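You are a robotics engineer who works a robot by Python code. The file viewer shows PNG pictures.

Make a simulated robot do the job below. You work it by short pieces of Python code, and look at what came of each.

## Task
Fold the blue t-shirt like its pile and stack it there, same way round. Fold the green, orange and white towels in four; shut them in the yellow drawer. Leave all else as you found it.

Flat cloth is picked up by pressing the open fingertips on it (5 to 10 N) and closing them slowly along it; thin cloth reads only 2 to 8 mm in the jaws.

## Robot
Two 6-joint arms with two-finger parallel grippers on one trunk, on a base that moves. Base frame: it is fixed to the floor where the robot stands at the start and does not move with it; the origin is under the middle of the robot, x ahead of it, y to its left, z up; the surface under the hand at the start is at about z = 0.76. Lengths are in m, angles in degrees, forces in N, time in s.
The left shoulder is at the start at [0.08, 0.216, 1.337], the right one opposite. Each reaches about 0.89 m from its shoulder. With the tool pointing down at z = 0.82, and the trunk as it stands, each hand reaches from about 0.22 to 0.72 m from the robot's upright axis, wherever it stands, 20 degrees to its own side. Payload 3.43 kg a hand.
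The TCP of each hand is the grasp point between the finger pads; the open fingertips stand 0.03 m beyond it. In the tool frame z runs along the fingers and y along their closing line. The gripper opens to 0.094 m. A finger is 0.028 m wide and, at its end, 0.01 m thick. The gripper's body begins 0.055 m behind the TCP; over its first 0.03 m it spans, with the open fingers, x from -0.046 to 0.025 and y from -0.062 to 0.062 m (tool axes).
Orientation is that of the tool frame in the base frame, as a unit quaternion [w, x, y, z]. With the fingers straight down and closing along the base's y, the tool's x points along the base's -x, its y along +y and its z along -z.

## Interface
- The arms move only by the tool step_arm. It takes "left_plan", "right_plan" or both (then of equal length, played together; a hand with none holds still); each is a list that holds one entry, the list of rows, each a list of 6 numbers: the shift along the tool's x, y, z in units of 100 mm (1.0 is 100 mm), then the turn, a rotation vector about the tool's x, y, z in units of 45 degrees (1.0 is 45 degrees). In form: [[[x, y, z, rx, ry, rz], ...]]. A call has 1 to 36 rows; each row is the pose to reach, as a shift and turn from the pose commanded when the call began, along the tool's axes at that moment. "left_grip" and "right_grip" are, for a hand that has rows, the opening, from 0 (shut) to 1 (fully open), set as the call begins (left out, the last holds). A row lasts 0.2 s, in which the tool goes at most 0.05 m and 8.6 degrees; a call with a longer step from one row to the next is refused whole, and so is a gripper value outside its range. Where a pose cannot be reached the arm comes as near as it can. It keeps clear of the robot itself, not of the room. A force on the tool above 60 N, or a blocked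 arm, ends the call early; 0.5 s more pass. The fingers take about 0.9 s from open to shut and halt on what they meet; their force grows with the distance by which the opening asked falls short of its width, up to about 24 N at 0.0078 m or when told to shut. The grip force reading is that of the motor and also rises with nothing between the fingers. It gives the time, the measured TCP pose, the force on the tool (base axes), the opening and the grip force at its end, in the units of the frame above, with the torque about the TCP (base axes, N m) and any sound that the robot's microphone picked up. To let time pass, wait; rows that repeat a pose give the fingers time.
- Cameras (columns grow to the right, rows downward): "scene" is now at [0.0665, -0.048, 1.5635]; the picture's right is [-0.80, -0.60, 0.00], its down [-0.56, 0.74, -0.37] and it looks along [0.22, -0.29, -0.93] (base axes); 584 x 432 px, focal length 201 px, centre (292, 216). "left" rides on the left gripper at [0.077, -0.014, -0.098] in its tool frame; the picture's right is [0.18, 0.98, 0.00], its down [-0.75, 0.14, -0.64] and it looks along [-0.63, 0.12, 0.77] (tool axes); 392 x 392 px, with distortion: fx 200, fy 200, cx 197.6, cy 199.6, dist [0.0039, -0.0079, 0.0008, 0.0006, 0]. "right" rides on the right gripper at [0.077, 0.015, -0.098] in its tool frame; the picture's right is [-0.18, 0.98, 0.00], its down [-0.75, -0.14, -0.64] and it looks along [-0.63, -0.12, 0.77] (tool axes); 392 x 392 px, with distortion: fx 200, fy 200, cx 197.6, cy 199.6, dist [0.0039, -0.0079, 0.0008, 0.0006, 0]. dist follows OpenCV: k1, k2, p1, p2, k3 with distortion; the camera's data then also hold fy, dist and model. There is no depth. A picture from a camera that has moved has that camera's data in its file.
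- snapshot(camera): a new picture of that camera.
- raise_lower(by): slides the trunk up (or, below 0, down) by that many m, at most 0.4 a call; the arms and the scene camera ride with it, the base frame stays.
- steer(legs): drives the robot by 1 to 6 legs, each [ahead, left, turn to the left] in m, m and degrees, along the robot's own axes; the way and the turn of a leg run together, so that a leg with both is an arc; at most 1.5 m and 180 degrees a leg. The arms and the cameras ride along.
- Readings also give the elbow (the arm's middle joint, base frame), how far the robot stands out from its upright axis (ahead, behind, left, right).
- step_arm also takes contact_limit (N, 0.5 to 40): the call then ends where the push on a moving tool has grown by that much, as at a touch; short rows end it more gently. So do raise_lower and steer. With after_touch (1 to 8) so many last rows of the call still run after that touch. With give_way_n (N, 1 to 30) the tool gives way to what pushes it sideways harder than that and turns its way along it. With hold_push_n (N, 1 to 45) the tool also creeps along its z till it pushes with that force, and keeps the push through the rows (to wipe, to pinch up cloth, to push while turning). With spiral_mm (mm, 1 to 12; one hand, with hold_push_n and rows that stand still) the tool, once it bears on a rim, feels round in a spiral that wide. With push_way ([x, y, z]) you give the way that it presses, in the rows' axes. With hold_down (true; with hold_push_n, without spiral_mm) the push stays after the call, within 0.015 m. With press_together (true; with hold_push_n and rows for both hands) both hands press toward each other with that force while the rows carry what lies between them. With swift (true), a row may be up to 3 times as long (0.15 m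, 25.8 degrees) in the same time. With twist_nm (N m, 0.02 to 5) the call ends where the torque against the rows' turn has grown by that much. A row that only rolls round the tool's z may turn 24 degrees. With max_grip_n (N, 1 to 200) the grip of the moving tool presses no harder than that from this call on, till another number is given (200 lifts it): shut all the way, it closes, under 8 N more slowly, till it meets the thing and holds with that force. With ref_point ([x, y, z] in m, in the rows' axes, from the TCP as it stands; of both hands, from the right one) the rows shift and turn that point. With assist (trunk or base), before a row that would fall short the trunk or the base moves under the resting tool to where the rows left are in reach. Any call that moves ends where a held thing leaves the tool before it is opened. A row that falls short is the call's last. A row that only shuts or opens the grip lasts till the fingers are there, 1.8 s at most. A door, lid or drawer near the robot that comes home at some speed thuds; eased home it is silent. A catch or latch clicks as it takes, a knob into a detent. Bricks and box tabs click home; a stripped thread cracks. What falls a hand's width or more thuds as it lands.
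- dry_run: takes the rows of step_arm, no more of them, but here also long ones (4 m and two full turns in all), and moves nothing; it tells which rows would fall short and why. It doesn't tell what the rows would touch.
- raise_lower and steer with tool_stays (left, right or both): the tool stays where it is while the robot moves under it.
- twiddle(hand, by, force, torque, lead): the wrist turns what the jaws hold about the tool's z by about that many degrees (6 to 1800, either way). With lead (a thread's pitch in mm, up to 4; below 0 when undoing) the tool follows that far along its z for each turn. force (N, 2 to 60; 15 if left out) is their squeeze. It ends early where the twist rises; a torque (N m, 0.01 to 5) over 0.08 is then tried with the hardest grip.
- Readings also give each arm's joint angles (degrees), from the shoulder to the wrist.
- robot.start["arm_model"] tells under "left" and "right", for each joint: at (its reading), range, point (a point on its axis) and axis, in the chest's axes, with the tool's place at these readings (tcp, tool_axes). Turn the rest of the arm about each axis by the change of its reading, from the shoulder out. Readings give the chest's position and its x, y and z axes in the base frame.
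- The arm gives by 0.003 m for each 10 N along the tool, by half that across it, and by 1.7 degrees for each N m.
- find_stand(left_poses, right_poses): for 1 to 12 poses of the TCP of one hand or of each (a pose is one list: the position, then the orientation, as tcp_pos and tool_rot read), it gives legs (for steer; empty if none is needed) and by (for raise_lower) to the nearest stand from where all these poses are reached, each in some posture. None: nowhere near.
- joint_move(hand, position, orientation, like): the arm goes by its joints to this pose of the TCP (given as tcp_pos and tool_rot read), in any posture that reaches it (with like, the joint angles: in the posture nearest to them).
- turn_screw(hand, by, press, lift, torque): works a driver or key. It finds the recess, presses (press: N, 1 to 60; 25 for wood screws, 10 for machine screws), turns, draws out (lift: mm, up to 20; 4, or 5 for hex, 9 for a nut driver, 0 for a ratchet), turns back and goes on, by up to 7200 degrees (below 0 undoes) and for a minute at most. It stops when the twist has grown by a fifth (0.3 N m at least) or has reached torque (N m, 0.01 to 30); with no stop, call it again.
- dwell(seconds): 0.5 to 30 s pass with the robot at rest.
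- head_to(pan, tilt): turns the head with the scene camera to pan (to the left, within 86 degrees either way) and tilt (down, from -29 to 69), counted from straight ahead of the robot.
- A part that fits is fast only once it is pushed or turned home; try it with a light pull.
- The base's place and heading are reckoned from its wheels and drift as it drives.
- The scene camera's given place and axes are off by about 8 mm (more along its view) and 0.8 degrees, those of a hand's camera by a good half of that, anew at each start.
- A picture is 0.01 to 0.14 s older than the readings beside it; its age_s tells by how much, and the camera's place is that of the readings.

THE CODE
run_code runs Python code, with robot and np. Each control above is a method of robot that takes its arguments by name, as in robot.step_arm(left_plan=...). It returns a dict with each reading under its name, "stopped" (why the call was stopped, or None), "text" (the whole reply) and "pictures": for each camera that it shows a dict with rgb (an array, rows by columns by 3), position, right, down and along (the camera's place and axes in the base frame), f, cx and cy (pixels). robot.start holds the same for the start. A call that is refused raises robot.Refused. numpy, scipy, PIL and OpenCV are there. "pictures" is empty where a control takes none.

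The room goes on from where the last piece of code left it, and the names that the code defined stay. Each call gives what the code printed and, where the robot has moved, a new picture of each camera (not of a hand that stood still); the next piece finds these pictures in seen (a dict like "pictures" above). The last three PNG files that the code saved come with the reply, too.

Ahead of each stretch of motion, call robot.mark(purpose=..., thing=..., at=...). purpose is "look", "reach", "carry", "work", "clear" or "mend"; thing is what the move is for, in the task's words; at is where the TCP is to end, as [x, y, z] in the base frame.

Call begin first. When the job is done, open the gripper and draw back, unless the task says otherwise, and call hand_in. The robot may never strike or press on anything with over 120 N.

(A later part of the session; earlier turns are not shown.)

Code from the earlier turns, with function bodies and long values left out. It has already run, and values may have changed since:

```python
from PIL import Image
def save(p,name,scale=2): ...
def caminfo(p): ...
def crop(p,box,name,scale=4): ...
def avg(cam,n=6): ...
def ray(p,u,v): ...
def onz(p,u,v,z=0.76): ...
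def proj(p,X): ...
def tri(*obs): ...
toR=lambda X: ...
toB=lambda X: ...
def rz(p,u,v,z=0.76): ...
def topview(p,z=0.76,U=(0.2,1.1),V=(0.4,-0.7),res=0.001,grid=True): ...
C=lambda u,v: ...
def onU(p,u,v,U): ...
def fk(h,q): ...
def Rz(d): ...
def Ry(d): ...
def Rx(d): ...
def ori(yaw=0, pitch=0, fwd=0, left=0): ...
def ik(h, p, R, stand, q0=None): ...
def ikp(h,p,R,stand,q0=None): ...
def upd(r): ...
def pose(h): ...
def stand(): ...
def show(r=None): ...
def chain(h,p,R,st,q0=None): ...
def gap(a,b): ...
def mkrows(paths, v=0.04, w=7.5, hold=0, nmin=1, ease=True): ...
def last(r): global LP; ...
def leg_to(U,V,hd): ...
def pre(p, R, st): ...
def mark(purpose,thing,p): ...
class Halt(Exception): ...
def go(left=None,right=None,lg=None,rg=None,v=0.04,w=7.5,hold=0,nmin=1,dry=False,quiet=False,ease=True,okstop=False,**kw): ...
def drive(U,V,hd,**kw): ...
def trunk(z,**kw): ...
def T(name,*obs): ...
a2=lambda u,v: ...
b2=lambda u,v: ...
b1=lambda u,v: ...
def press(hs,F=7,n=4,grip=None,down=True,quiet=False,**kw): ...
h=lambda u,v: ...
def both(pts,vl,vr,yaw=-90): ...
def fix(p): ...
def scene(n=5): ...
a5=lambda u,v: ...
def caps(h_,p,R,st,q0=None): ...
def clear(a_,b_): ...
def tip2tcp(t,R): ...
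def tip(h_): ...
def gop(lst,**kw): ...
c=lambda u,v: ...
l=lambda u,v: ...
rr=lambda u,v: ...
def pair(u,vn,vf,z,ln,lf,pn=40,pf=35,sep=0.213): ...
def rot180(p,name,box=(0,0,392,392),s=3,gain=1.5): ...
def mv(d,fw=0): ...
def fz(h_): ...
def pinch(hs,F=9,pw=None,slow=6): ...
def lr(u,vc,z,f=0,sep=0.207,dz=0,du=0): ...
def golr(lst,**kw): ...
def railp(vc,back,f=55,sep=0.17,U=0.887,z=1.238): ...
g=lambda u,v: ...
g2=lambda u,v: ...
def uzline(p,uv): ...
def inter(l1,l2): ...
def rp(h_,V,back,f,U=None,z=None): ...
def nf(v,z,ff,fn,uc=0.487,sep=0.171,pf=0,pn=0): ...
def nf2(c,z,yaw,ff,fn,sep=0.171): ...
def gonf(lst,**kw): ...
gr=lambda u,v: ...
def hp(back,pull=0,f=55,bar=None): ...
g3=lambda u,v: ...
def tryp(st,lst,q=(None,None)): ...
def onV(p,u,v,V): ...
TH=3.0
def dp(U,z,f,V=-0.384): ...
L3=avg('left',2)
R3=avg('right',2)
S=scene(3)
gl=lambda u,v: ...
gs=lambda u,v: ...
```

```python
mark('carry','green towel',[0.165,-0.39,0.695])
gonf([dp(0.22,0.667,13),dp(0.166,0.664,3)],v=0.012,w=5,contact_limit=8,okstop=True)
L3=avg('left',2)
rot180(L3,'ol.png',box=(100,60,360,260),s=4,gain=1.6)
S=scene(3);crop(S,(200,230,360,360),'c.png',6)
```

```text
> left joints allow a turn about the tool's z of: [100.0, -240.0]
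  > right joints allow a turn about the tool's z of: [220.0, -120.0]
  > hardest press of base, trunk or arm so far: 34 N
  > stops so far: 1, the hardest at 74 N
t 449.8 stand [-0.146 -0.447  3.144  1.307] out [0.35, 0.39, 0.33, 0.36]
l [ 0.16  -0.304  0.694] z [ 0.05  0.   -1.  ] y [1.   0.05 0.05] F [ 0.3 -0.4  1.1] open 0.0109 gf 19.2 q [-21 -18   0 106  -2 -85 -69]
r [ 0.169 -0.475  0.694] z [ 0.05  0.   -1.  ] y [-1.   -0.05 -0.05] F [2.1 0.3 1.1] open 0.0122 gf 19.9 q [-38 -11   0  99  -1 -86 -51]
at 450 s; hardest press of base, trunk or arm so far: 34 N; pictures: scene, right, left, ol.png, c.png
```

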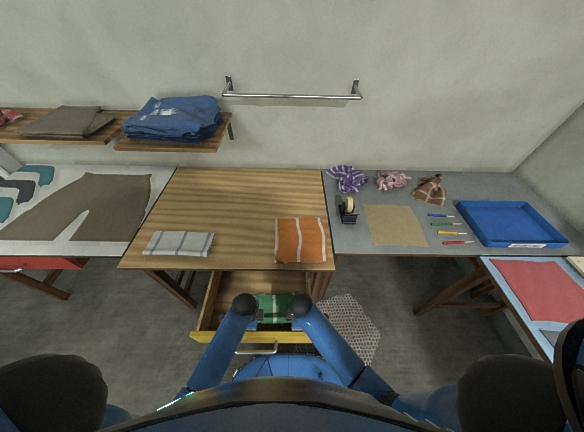

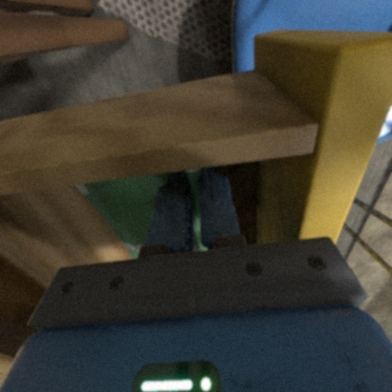

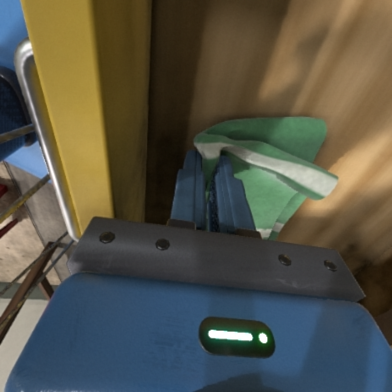

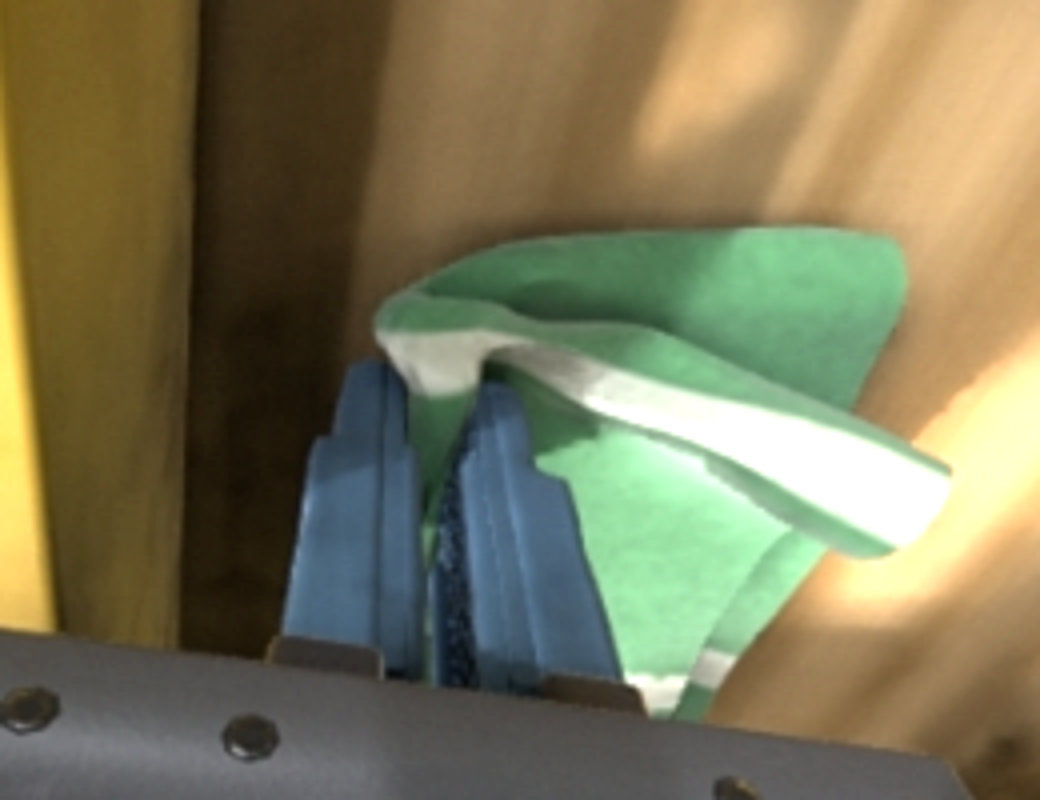

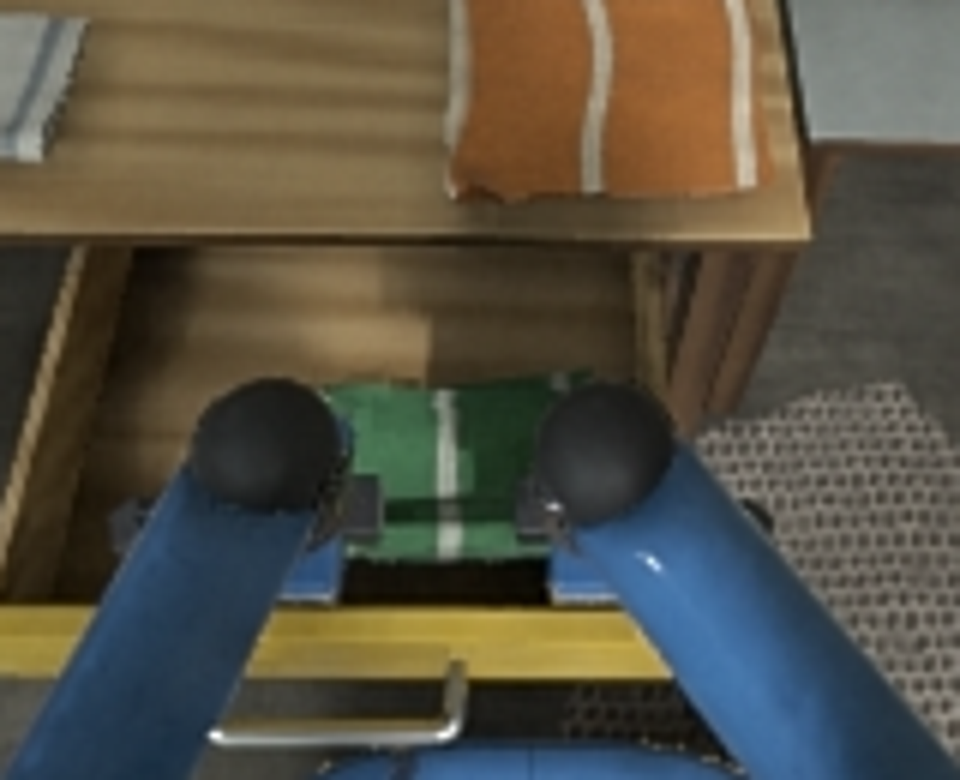

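```python
mark('clear','green towel',[0.3,-0.42,0.89])
gonf([dp(0.166,0.665,3)],lg=0.32,rg=0.32,nmin=3,quiet=True)
gonf([dp(0.166,0.70,3),dp(0.20,0.80,12)],v=0.025)
L3=avg('left',3);R3=avg('right',3)
rot180(L3,'ol.png',box=(60,0,392,260),s=3,gain=1.5);rot180(R3,'or.png',box=(0,0,332,260),s=3,gain=1.6)
S=scene(3);crop(S,(200,230,360,360),'c.png',6)
```

```text
> left joints allow a turn about the tool's z of: [100.0, -240.0]
  > right joints allow a turn about the tool's z of: [220.0, -120.0]
  > hardest press of base, trunk or arm so far: 34 N
  > stops so far: 1, the hardest at 74 N
t 452.6 stand [-0.146 -0.447  3.144  1.307] out [0.37, 0.39, 0.33, 0.36]
l [ 0.189 -0.302  0.83 ] z [ 0.21  0.01 -0.98] y [0.98 0.05 0.21] F [-2.  -1.7  1.1] open 0.0299 gf 0.0 q [ -21  -18    0  129   -5 -100  -70]
r [ 0.198 -0.473  0.829] z [ 0.2   0.01 -0.98] y [-0.98 -0.05 -0.2 ] F [-0.4 -0.6  0.7] open 0.0301 gf 0.0 q [ -39  -10    0  122   -7 -102  -53]
at 453 s; hardest press of base, trunk or arm so far: 34 N; pictures: scene, right, left, ol.png, or.png, c.png
```

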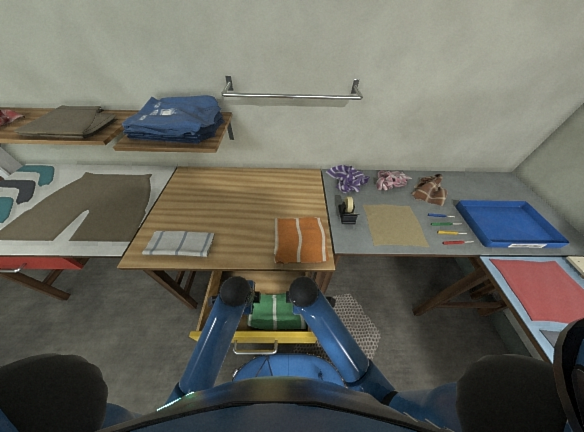

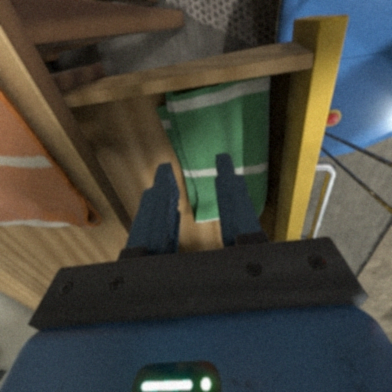

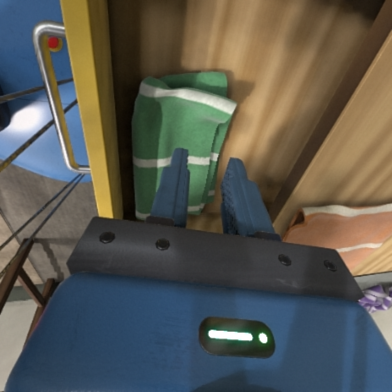

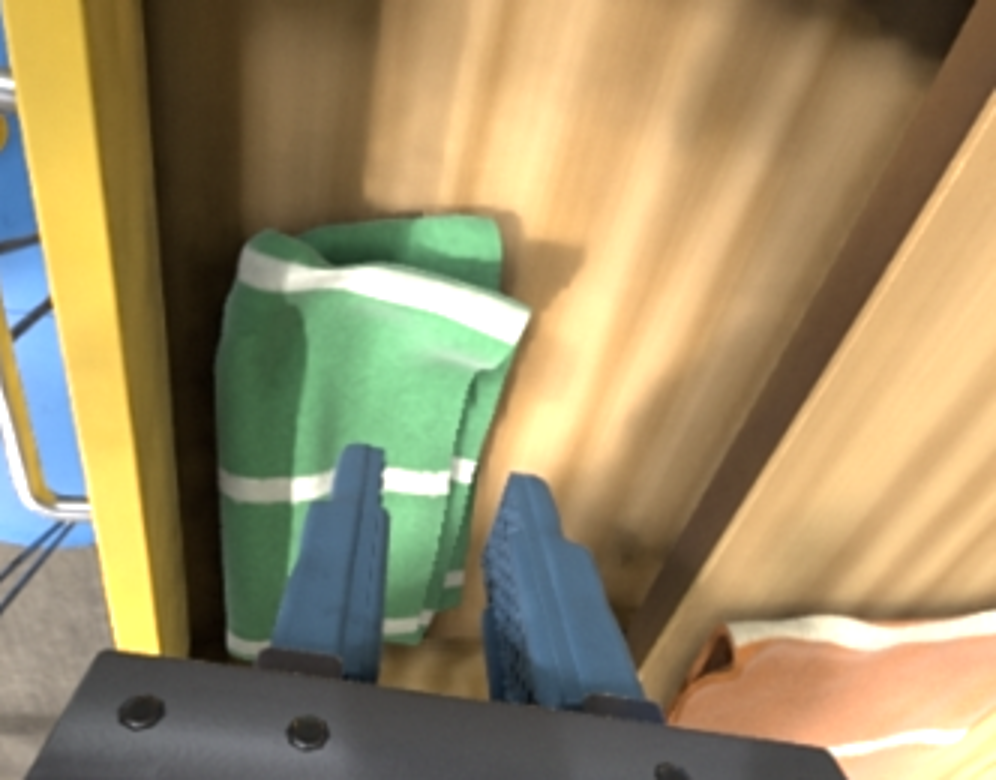

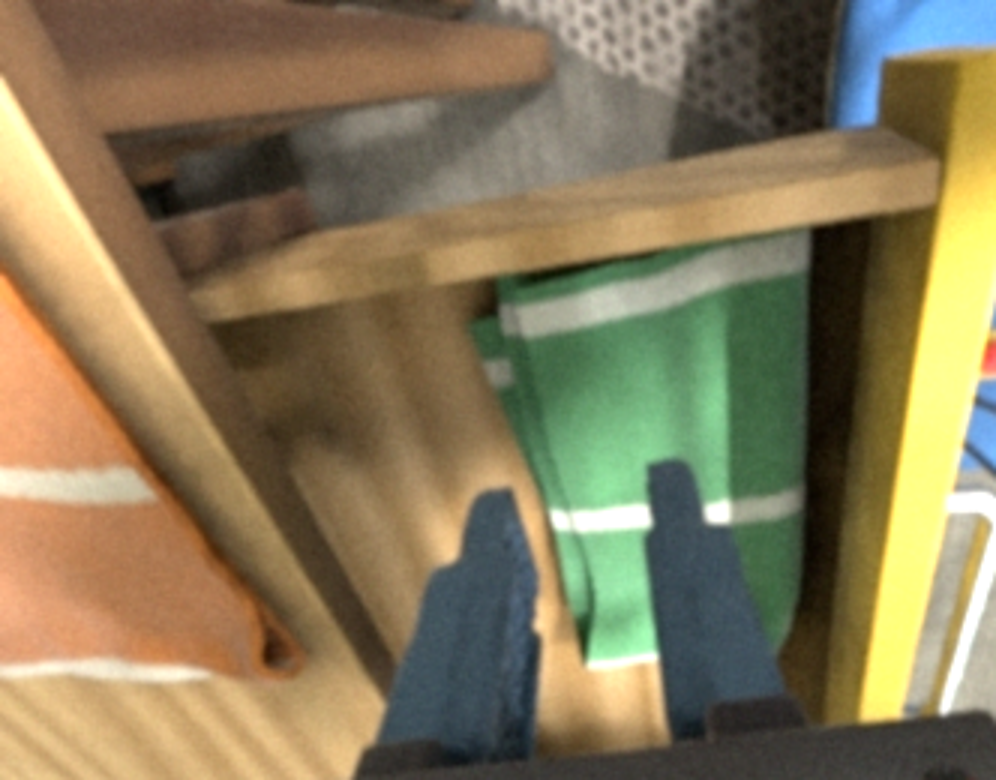

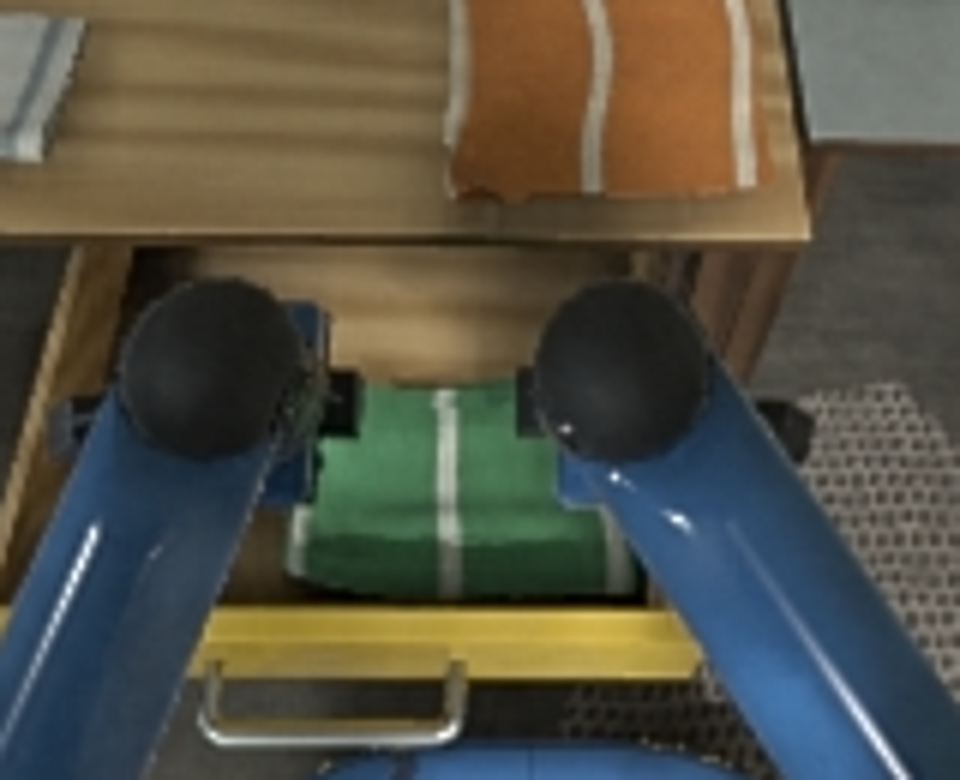

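```python
gl=lambda u,v:(L3,60+u/3,v/3); gr=lambda u,v:(R3,u/3,v/3); gs=lambda u,v:(S,200+u/6,230+v/6)
T('upper corner',gl(529,312),gr(590,668))
T('mid stripe end',gl(450,483),gr(570,521),gs(445,405))
T('mid stripe fold',gl(220,485),gr(803,500),gs(453,590))
T('left fold corner',gl(245,262),gs(296,566))
print('lower corner',rz(*gl(495,222),0.637))
S=scene(5)
a=topview(S,0.767,U=(0.3,0.7),V=(-0.28,-0.68),res=0.0006);b=topview(S,0.645,U=(0.05,0.45),V=(-0.15,-0.55),res=0.0006)
Image.fromarray(np.clip(np.hstack([a[:666],b[:666]])*1.3,0,255).astype(np.uint8)).save('tv.png')
```

```text
upper corner [ 0.261 -0.28   0.681] [0.0035, 0.0035]
mid stripe end [ 0.261 -0.374  0.657] [0.0028, 0.0006, 0.0025]
mid stripe fold [ 0.143 -0.389  0.656] [0.006, 0.0039, 0.0047]
left fold corner [ 0.152 -0.287  0.654] [0.0032, 0.0032]
lower corner [ 0.2569 -0.2573  0.637 ]
at 453 s; hardest press of base, trunk or arm so far: 34 N; pictures: tv.png
```

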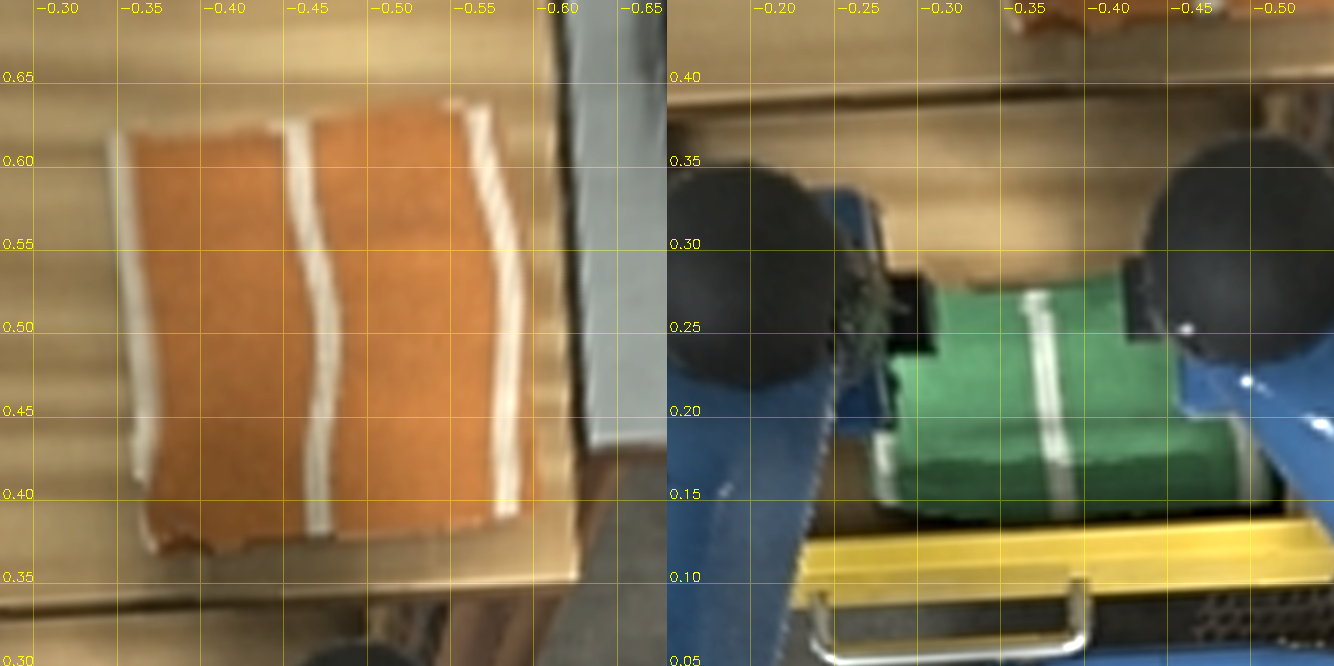

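```python
mark('work','green towel',[0.215,-0.27,0.678])
Rv=Rz(TH)@ori(-90,0,0)
P=lambda U,V,z,R=Rv:(tip2tcp([U,V,z],R),R)
go(left=[P(0.213,-0.312,0.72),P(0.214,-0.314,0.668)],v=0.02,lg=0.55,quiet=True)
go(left=[P(0.214,-0.295,0.655),P(0.215,-0.272,0.645)],v=0.008,contact_limit=6,okstop=True,hold=1)
L4=avg('left',2);rot180(L4,'ol0.png',box=(60,40,360,260),s=3,gain=1.5)
Ru=Rz(TH)@ori(-90,0,12)
go(left=[P(0.215,-0.27,0.69),P(0.20,-0.295,0.80,Ru)],v=0.025)
L3=avg('left',3);R3=avg('right',3)
rot180(L3,'ol.png',box=(60,0,392,260),s=3,gain=1.5);rot180(R3,'or.png',box=(0,0,332,260),s=3,gain=1.6)
```

```text
STOPPED: stopped in row 7 (left hand): the force on the tool changed by as much as was asked; the commanded pose now lies on the row's line, as far along as the tool got
  > left joints allow a turn about the tool's z of: [90.0, -250.0]
  > hardest press of base, trunk or arm so far: 34 N
  > stops so far: 1, the hardest at 74 N
  > stopped in row 7 (left hand): the force on the tool changed by as much as was asked; the commanded pose now lies on the row's line, as far along as the tool got
t 457.2 stand [-0.146 -0.447  3.15   1.307] out [0.41, 0.39, 0.33, 0.36]
l [ 0.215 -0.28   0.68 ] z [-0.  0. -1.] y [ 1.    0.05 -0.  ] F [-0.8  0.7  4. ] open 0.0518 gf 0.1 q [-12  -9   0  95  -1 -87 -78]
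r [ 0.198 -0.473  0.829] z [ 0.2   0.01 -0.98] y [-0.98 -0.05 -0.2 ] F [-0.3 -0.7  0.8] open 0.0301 gf 0.1 q [ -39  -10    0  122   -7 -102  -53]
  > left joints allow a turn about the tool's z of: [90.0, -240.0]
  > hardest press of base, trunk or arm so far: 34 N
  > stops so far: 1, the hardest at 74 N
t 459.2 stand [-0.146 -0.447  3.144  1.307] out [0.38, 0.39, 0.33, 0.36]
l [ 0.193 -0.296  0.828] z [ 0.21  0.01 -0.98] y [0.98 0.05 0.21] F [ 0.7 -2.3  0.1] open 0.0518 gf 0.0 q [ -20  -18    0  128   -4 -100  -72]
r [ 0.198 -0.473  0.829] z [ 0.2   0.01 -0.98] y [-0.98 -0.05 -0.2 ] F [-0.3 -0.7  0.8] open 0.0301 gf 0.1 q [ -39  -10    0  122   -7 -102  -53]
at 459 s; hardest press of base, trunk or arm so far: 34 N; pictures: scene, left, ol0.png, ol.png, or.png
```

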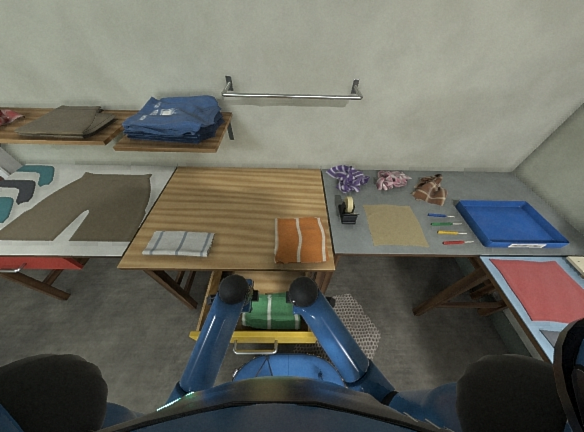

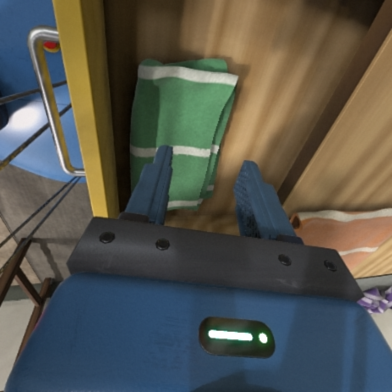

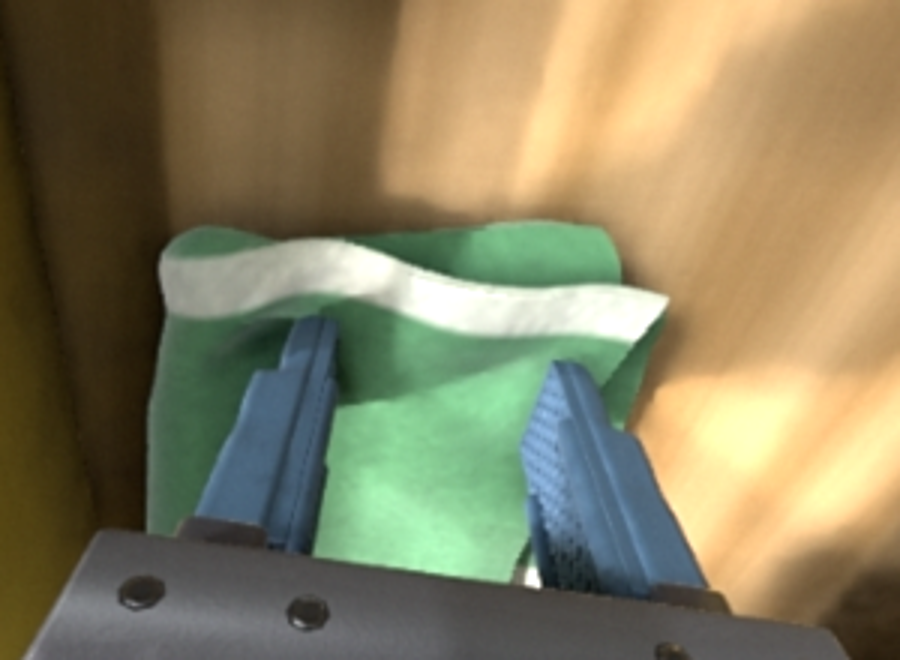

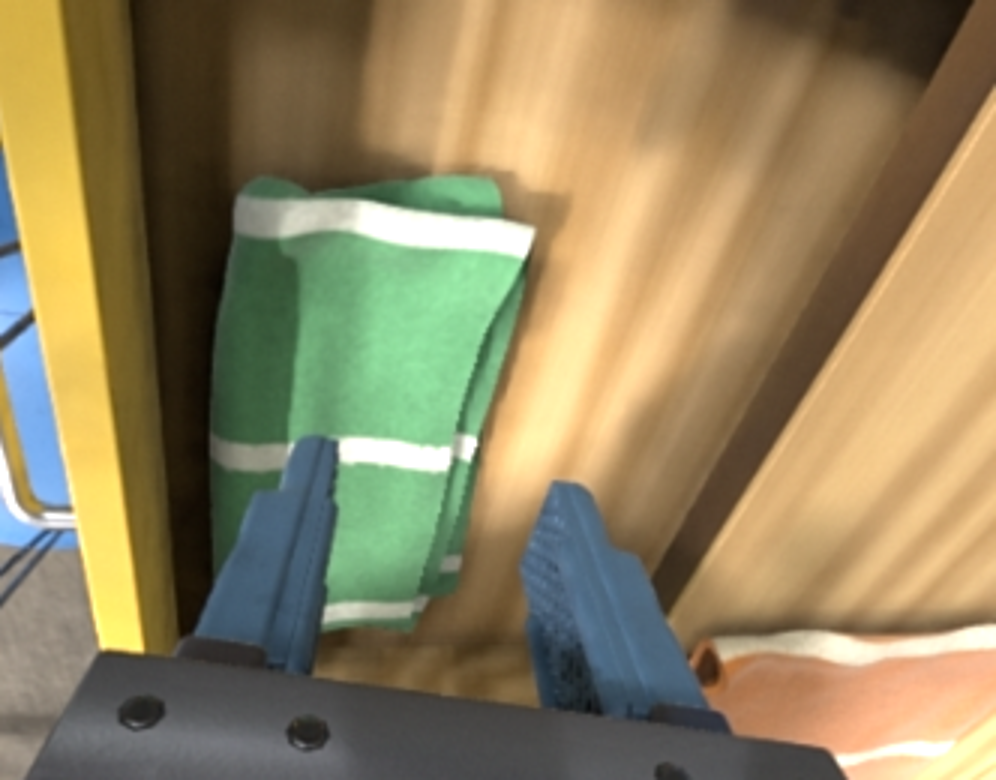

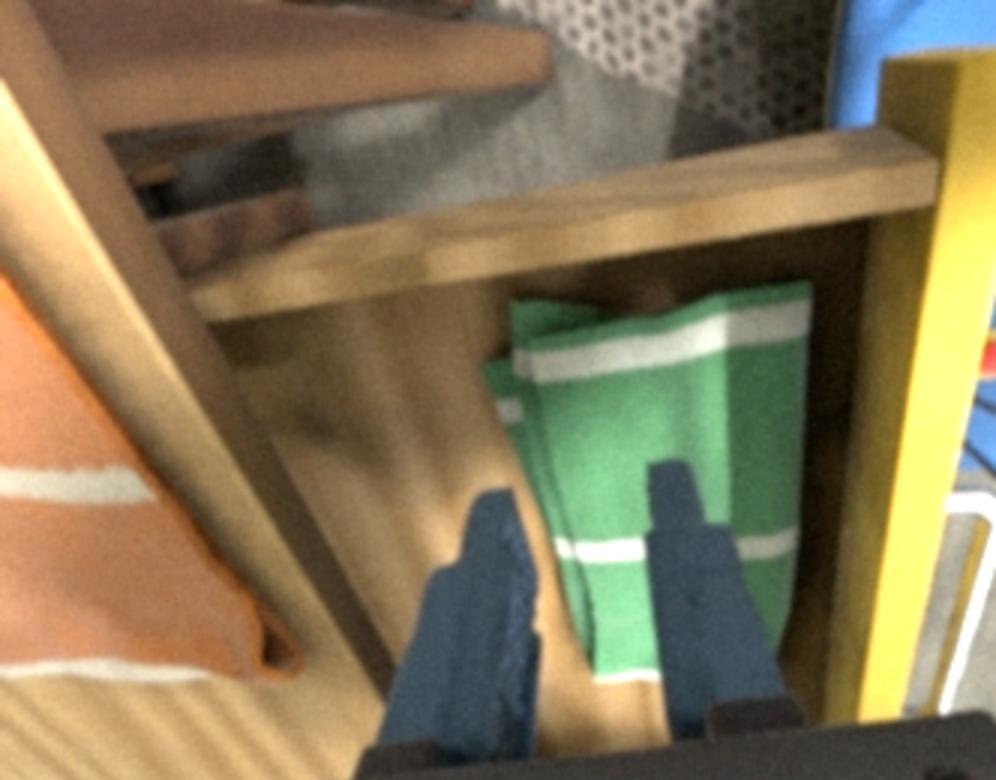

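```python
gl=lambda u,v:(L3,60+u/3,v/3); gr=lambda u,v:(R3,u/3,v/3)
T('green upper corner',gl(535,228),gr(594,684))
mark('reach','orange towel',[0.5,-0.47,0.80])
sep=0.198
gonf([((0.29,-0.42),0.855,TH,17,17,0.185),((0.42,-0.468),0.875,TH,14,14,sep)],v=0.035,lg=0.72,rg=0.72)
L3=avg('left',3);R3=avg('right',3)
a=topview(L3,0.768,U=(0.3,0.7),V=(-0.27,-0.69),res=0.0007);b=topview(R3,0.768,U=(0.3,0.7),V=(-0.27,-0.69),res=0.0007)
Image.fromarray(np.hstack([a,b])).save('tv.png')
S=scene(4)
Image.fromarray(np.clip(topview(S,0.65,U=(0.05,0.45),V=(-0.05,-0.6),res=0.0006)*1.4,0,255).astype(np.uint8)).save('tv2.png')
```

```text
green upper corner [ 0.264 -0.247  0.665] [0.0018, 0.0018]
  > left joints allow a turn about the tool's z of: [100.0, -240.0]
  > right joints allow a turn about the tool's z of: [250.0, -90.0]
  > hardest press of base, trunk or arm so far: 34 N
  > stops so far: 1, the hardest at 74 N
t 461.5 stand [-0.146 -0.447  3.144  1.307] out [0.6, 0.39, 0.33, 0.36]
l [ 0.407 -0.37   0.905] z [ 0.25  0.02 -0.97] y [0.97 0.05 0.25] F [-1.  -0.8  0.3] open 0.0678 gf 0.2 q [ -21   20    0   99   -6 -106  -71]
r [ 0.417 -0.568  0.905] z [ 0.25  0.02 -0.97] y [-0.97 -0.05 -0.25] F [-0.5 -0.5  1.2] open 0.0682 gf 0.1 q [  -9   16    0  104   -1 -107  -82]
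at 461 s; hardest press of base, trunk or arm so far: 34 N; pictures: scene, right, left, tv.png, tv2.png
```

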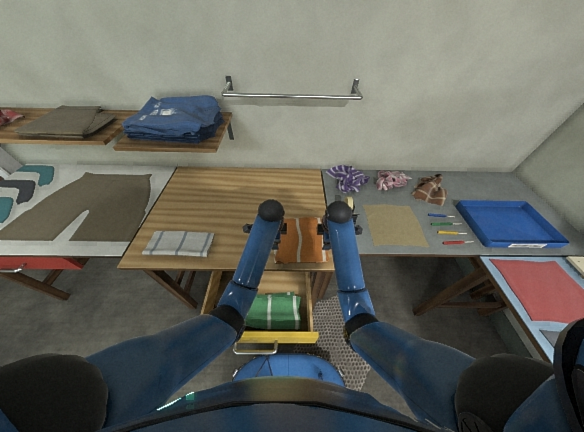

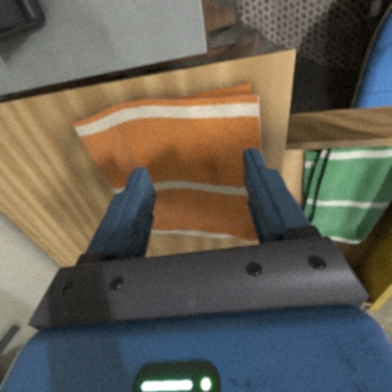

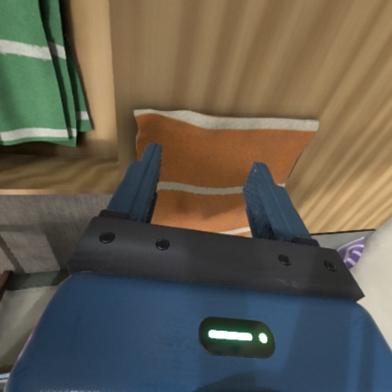

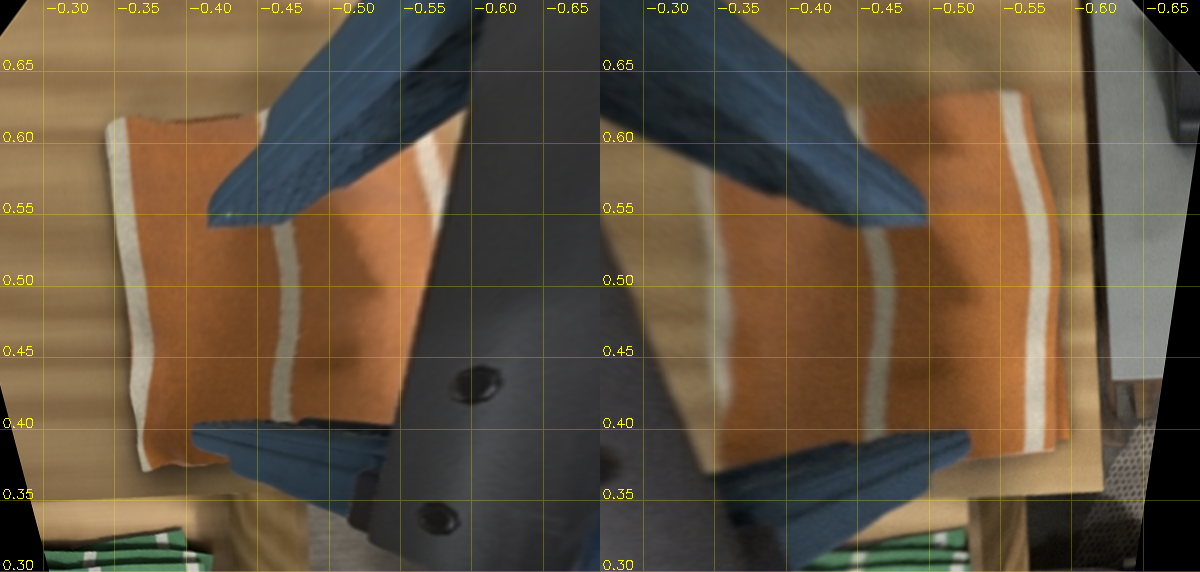

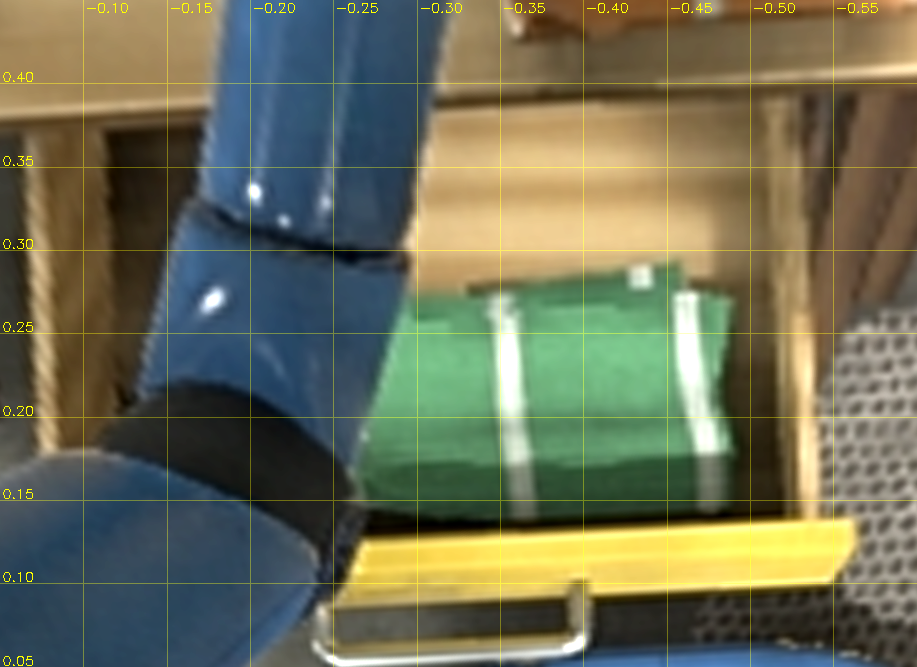

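```python
sep=0.19;YO=4.8
gonf([((0.495,-0.47),0.82,YO,3,3,sep),((0.503,-0.47),0.79,YO,0,0,sep),((0.503,-0.47),0.776,YO,0,0,sep)],v=0.022)
pinch(['left','right'])
L3=avg('left',2);R3=avg('right',2)
rot180(L3,'ol.png',box=(60,40,340,260),s=3,gain=1.4);rot180(R3,'or.png',box=(60,40,340,260),s=3,gain=1.3)
```

```text
> left joints allow a turn about the tool's z of: [100.0, -240.0]
  > right joints allow a turn about the tool's z of: [250.0, -80.0]
  > hardest press of base, trunk or arm so far: 34 N
  > stops so far: 1, the hardest at 74 N
t 464.2 stand [-0.146 -0.447  3.139  1.307] out [0.69, 0.39, 0.33, 0.36]
l [ 0.496 -0.376  0.805] z [ 0. -0. -1.] y [1.   0.08 0.  ] F [-0.8 -0.5  1.2] open 0.0678 gf 0.1 q [-17  43   0  42   0 -86 -72]
r [ 0.511 -0.565  0.805] z [-0. -0. -1.] y [-1.   -0.08  0.  ] F [0.8 0.  2. ] open 0.0682 gf 0.1 q [ -7  38   0  50   1 -90 -85]
press [(8.7, np.float64(0.7969)), (5.5, np.float64(0.7983))]
press [(9.0, np.float64(0.7969)), (8.1, np.float64(0.7976))]
slow 472.9 [(0.0226, 3.9), (0.0227, 4.1)]
  > left joints allow a turn about the tool's z of: [100.0, -240.0]
  > right joints allow a turn about the tool's z of: [250.0, -80.0]
  > hardest press of base, trunk or arm so far: 34 N
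  > stops so far: 1, the hardest at 74 N
t 474.1 stand [-0.148 -0.447  3.15   1.307] out [0.69, 0.39, 0.33, 0.36]
l [ 0.497 -0.377  0.797] z [ 0. -0. -1.] y [1.   0.08 0.  ] F [ 0.4  0.2 12.2] open 0.0106 gf 24.1 q [-17  45   0  38   0 -83 -71]
r [ 0.511 -0.564  0.797] z [ 0.01 -0.   -1.  ] y [-1.   -0.08 -0.01] F [2.5 0.2 9.4] open 0.013 gf 23.9 q [ -7  39   0  48   1 -87 -85]
at 474 s; hardest press of base, trunk or arm so far: 34 N; pictures: scene, right, left, ol.png, or.png
```

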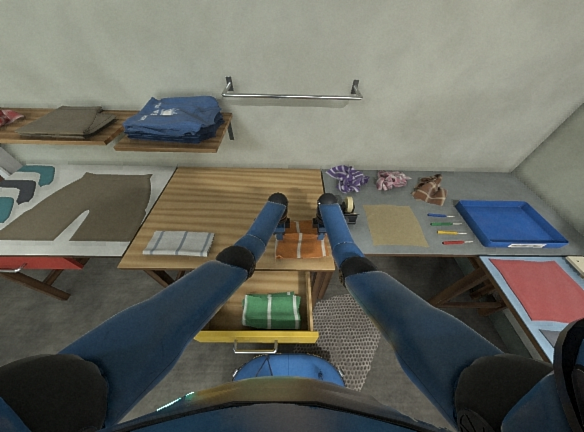

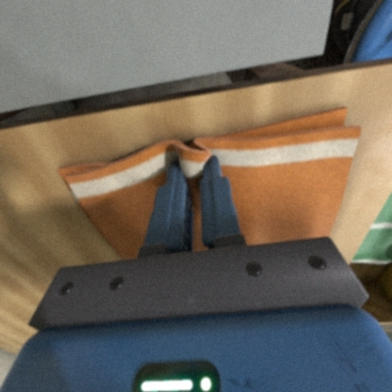

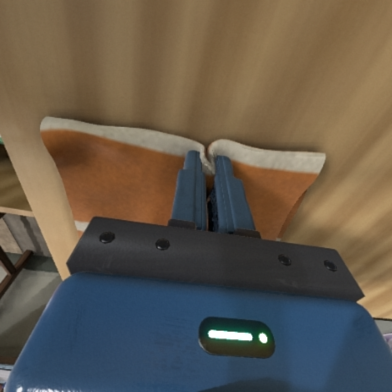

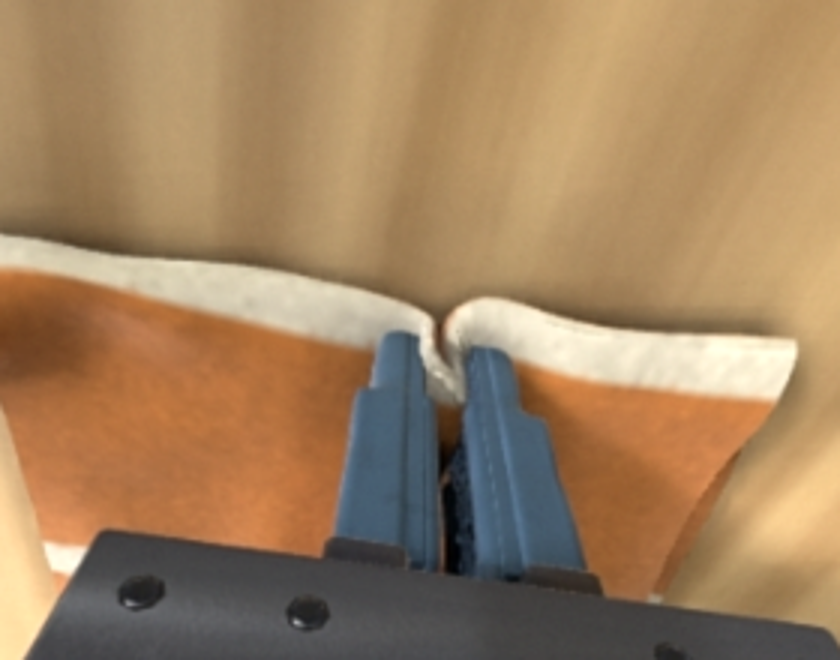

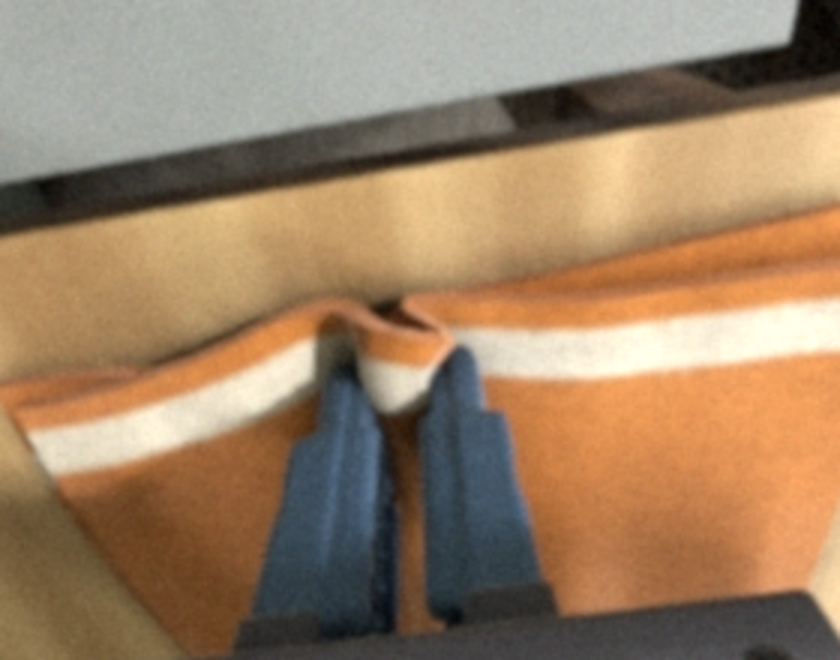

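```python
mark('work','orange towel',[0.43,-0.365,0.925])
sep=0.188
def dp(U,z,f,V=-0.374): return ((U,V-(0.27-U)*0.052),z,TH,f,f,sep)
gonf([((0.503,-0.47),0.82,YO,2,2,0.19),((0.495,-0.465),0.895,YO,13,13,0.189),dp(0.45,0.905,46)],v=0.016)
L3=avg('left',2);R3=avg('right',2)
rot180(L3,'ol.png',box=(20,20,372,280),s=3,gain=1.4);rot180(R3,'or.png',box=(20,20,372,280),s=3,gain=1.3)
S=scene(3);crop(S,(200,200,360,330),'c.png',6)
```

```text
> left joints allow a turn about the tool's z of: [90.0, -250.0]
  > right joints allow a turn about the tool's z of: [230.0, -100.0]
  > hardest press of base, trunk or arm so far: 34 N
  > stops so far: 1, the hardest at 74 N
t 478.8 stand [-0.146 -0.447  3.144  1.307] out [0.6, 0.39, 0.33, 0.36]
l [ 0.423 -0.271  0.92 ] z [ 0.71  0.04 -0.7 ] y [0.7  0.04 0.71] F [-2.5 -2.3  2.4] open 0.0091 gf 21.5 q [-11   3   0 115  -8 -74 -80]
r [ 0.434 -0.46   0.92 ] z [ 0.71  0.05 -0.7 ] y [-0.7  -0.04 -0.71] F [ 0.9 -0.1  1.1] open 0.0125 gf 20.0 q [-26   8   0 108 -18 -75 -66]
at 480 s; hardest press of base, trunk or arm so far: 34 N; pictures: scene, right, left, ol.png, or.png, c.png
```

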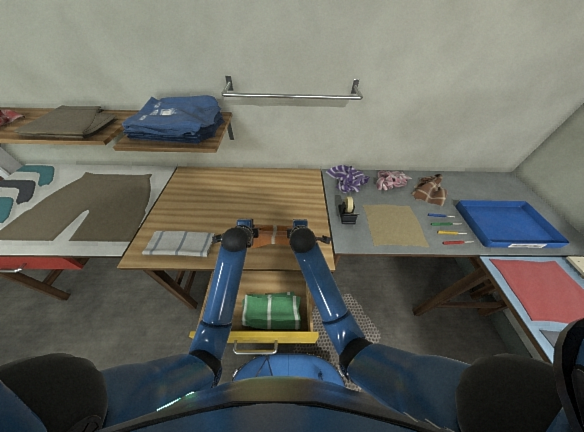

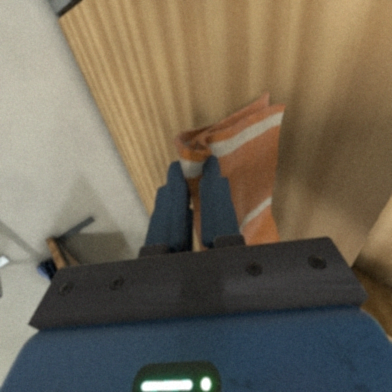

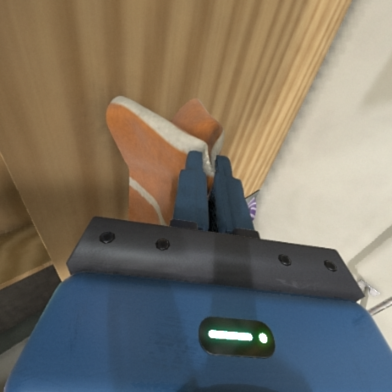

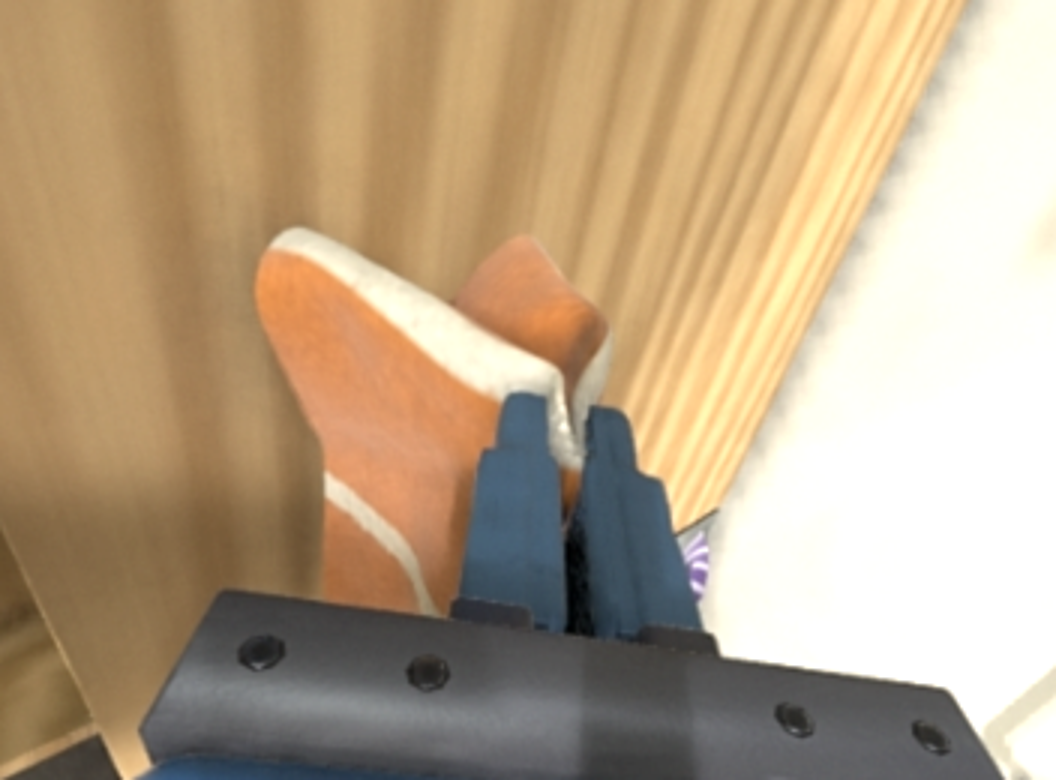

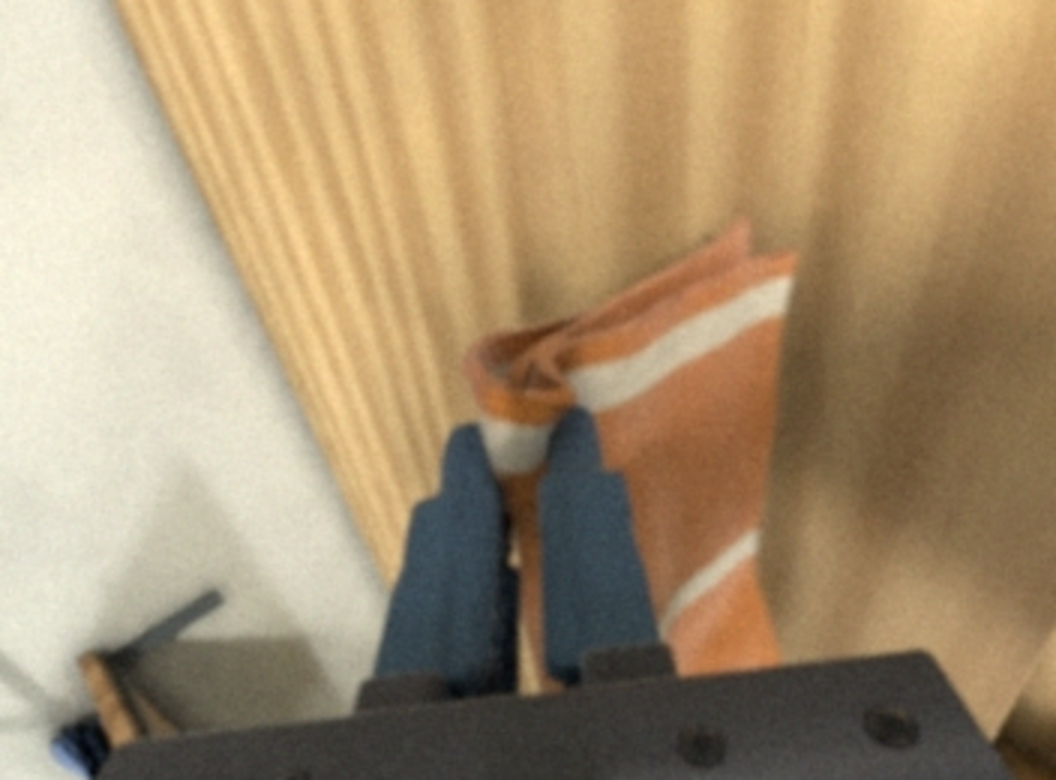

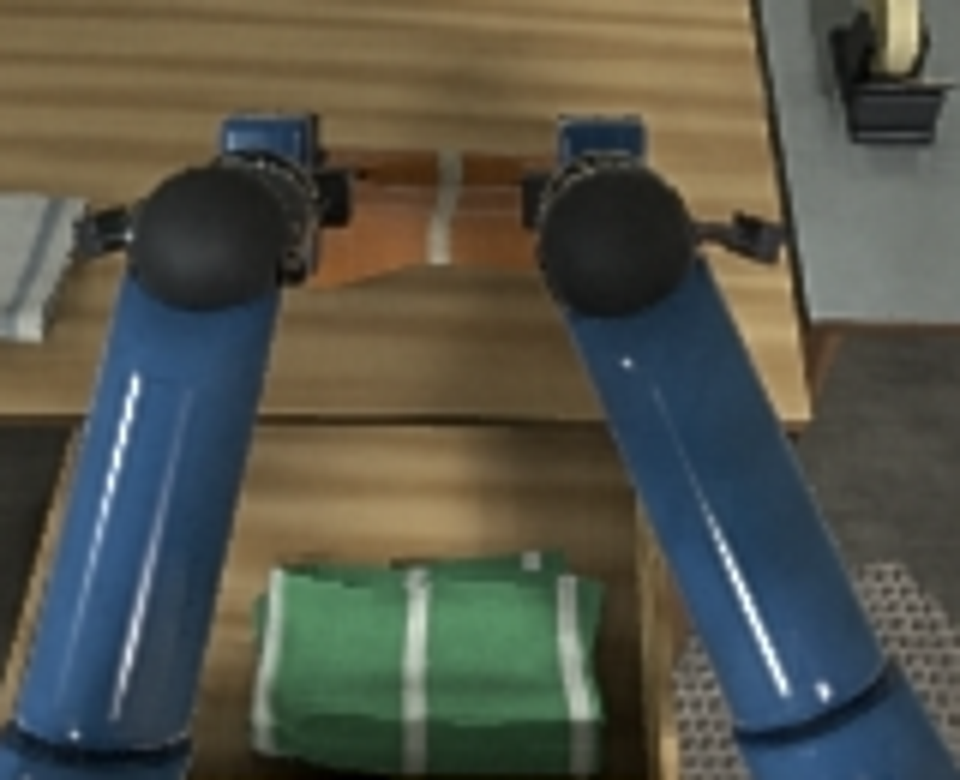

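```python
mark('carry','orange towel',[0.285,-0.373,0.69])
gonf([dp(0.432,0.877,50),dp(0.387,0.861,50),dp(0.345,0.83,49),dp(0.313,0.782,47)],v=0.016)
L3=avg('left',2);rot180(L3,'ol0.png',box=(20,20,372,280),s=2,gain=1.4)
gonf([dp(0.303,0.715,44),dp(0.303,0.68,35),dp(0.302,0.665,29)],v=0.012,w=5,contact_limit=8,okstop=True)
L3=avg('left',2);R3=avg('right',2)
rot180(L3,'ol.png',box=(20,20,372,280),s=3,gain=1.6)
S=scene(3);crop(S,(200,230,360,360),'c.png',6)
```

```text
> left joints allow a turn about the tool's z of: [100.0, -240.0]
  > right joints allow a turn about the tool's z of: [210.0, -130.0]
  > hardest press of base, trunk or arm so far: 34 N
  > stops so far: 1, the hardest at 74 N
t 483.3 stand [-0.146 -0.447  3.144  1.307] out [0.46, 0.39, 0.33, 0.36]
l [ 0.287 -0.279  0.803] z [ 0.74  0.04 -0.67] y [0.67 0.03 0.74] F [-2.  -2.9 -0.2] open 0.0091 gf 21.5 q [-18 -22   0 116 -17 -50 -67]
r [ 0.295 -0.467  0.803] z [ 0.73  0.03 -0.68] y [-0.68 -0.04 -0.73] F [1.  0.3 2.2] open 0.0123 gf 20.0 q [-41 -13   0 109 -33 -62 -41]
  > left joints allow a turn about the tool's z of: [90.0, -240.0]
  > right joints allow a turn about the tool's z of: [220.0, -120.0]
  > hardest press of base, trunk or arm so far: 34 N
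  > stops so far: 1, the hardest at 74 N
t 488.9 stand [-0.146 -0.447  3.139  1.307] out [0.46, 0.39, 0.33, 0.36]
l [ 0.281 -0.279  0.691] z [ 0.48  0.03 -0.88] y [0.88 0.04 0.48] F [-1.7 -0.8  1.8] open 0.0091 gf 21.5 q [-15 -13   0  96  -9 -56 -72]
r [ 0.293 -0.467  0.691] z [ 0.48  0.03 -0.88] y [-0.87 -0.05 -0.48] F [0.4 0.1 3.3] open 0.0125 gf 20.5 q [-35  -6   0  89 -18 -60 -49]
at 489 s; hardest press of base, trunk or arm so far: 34 N; pictures: scene, right, left, ol0.png, ol.png, c.png
```

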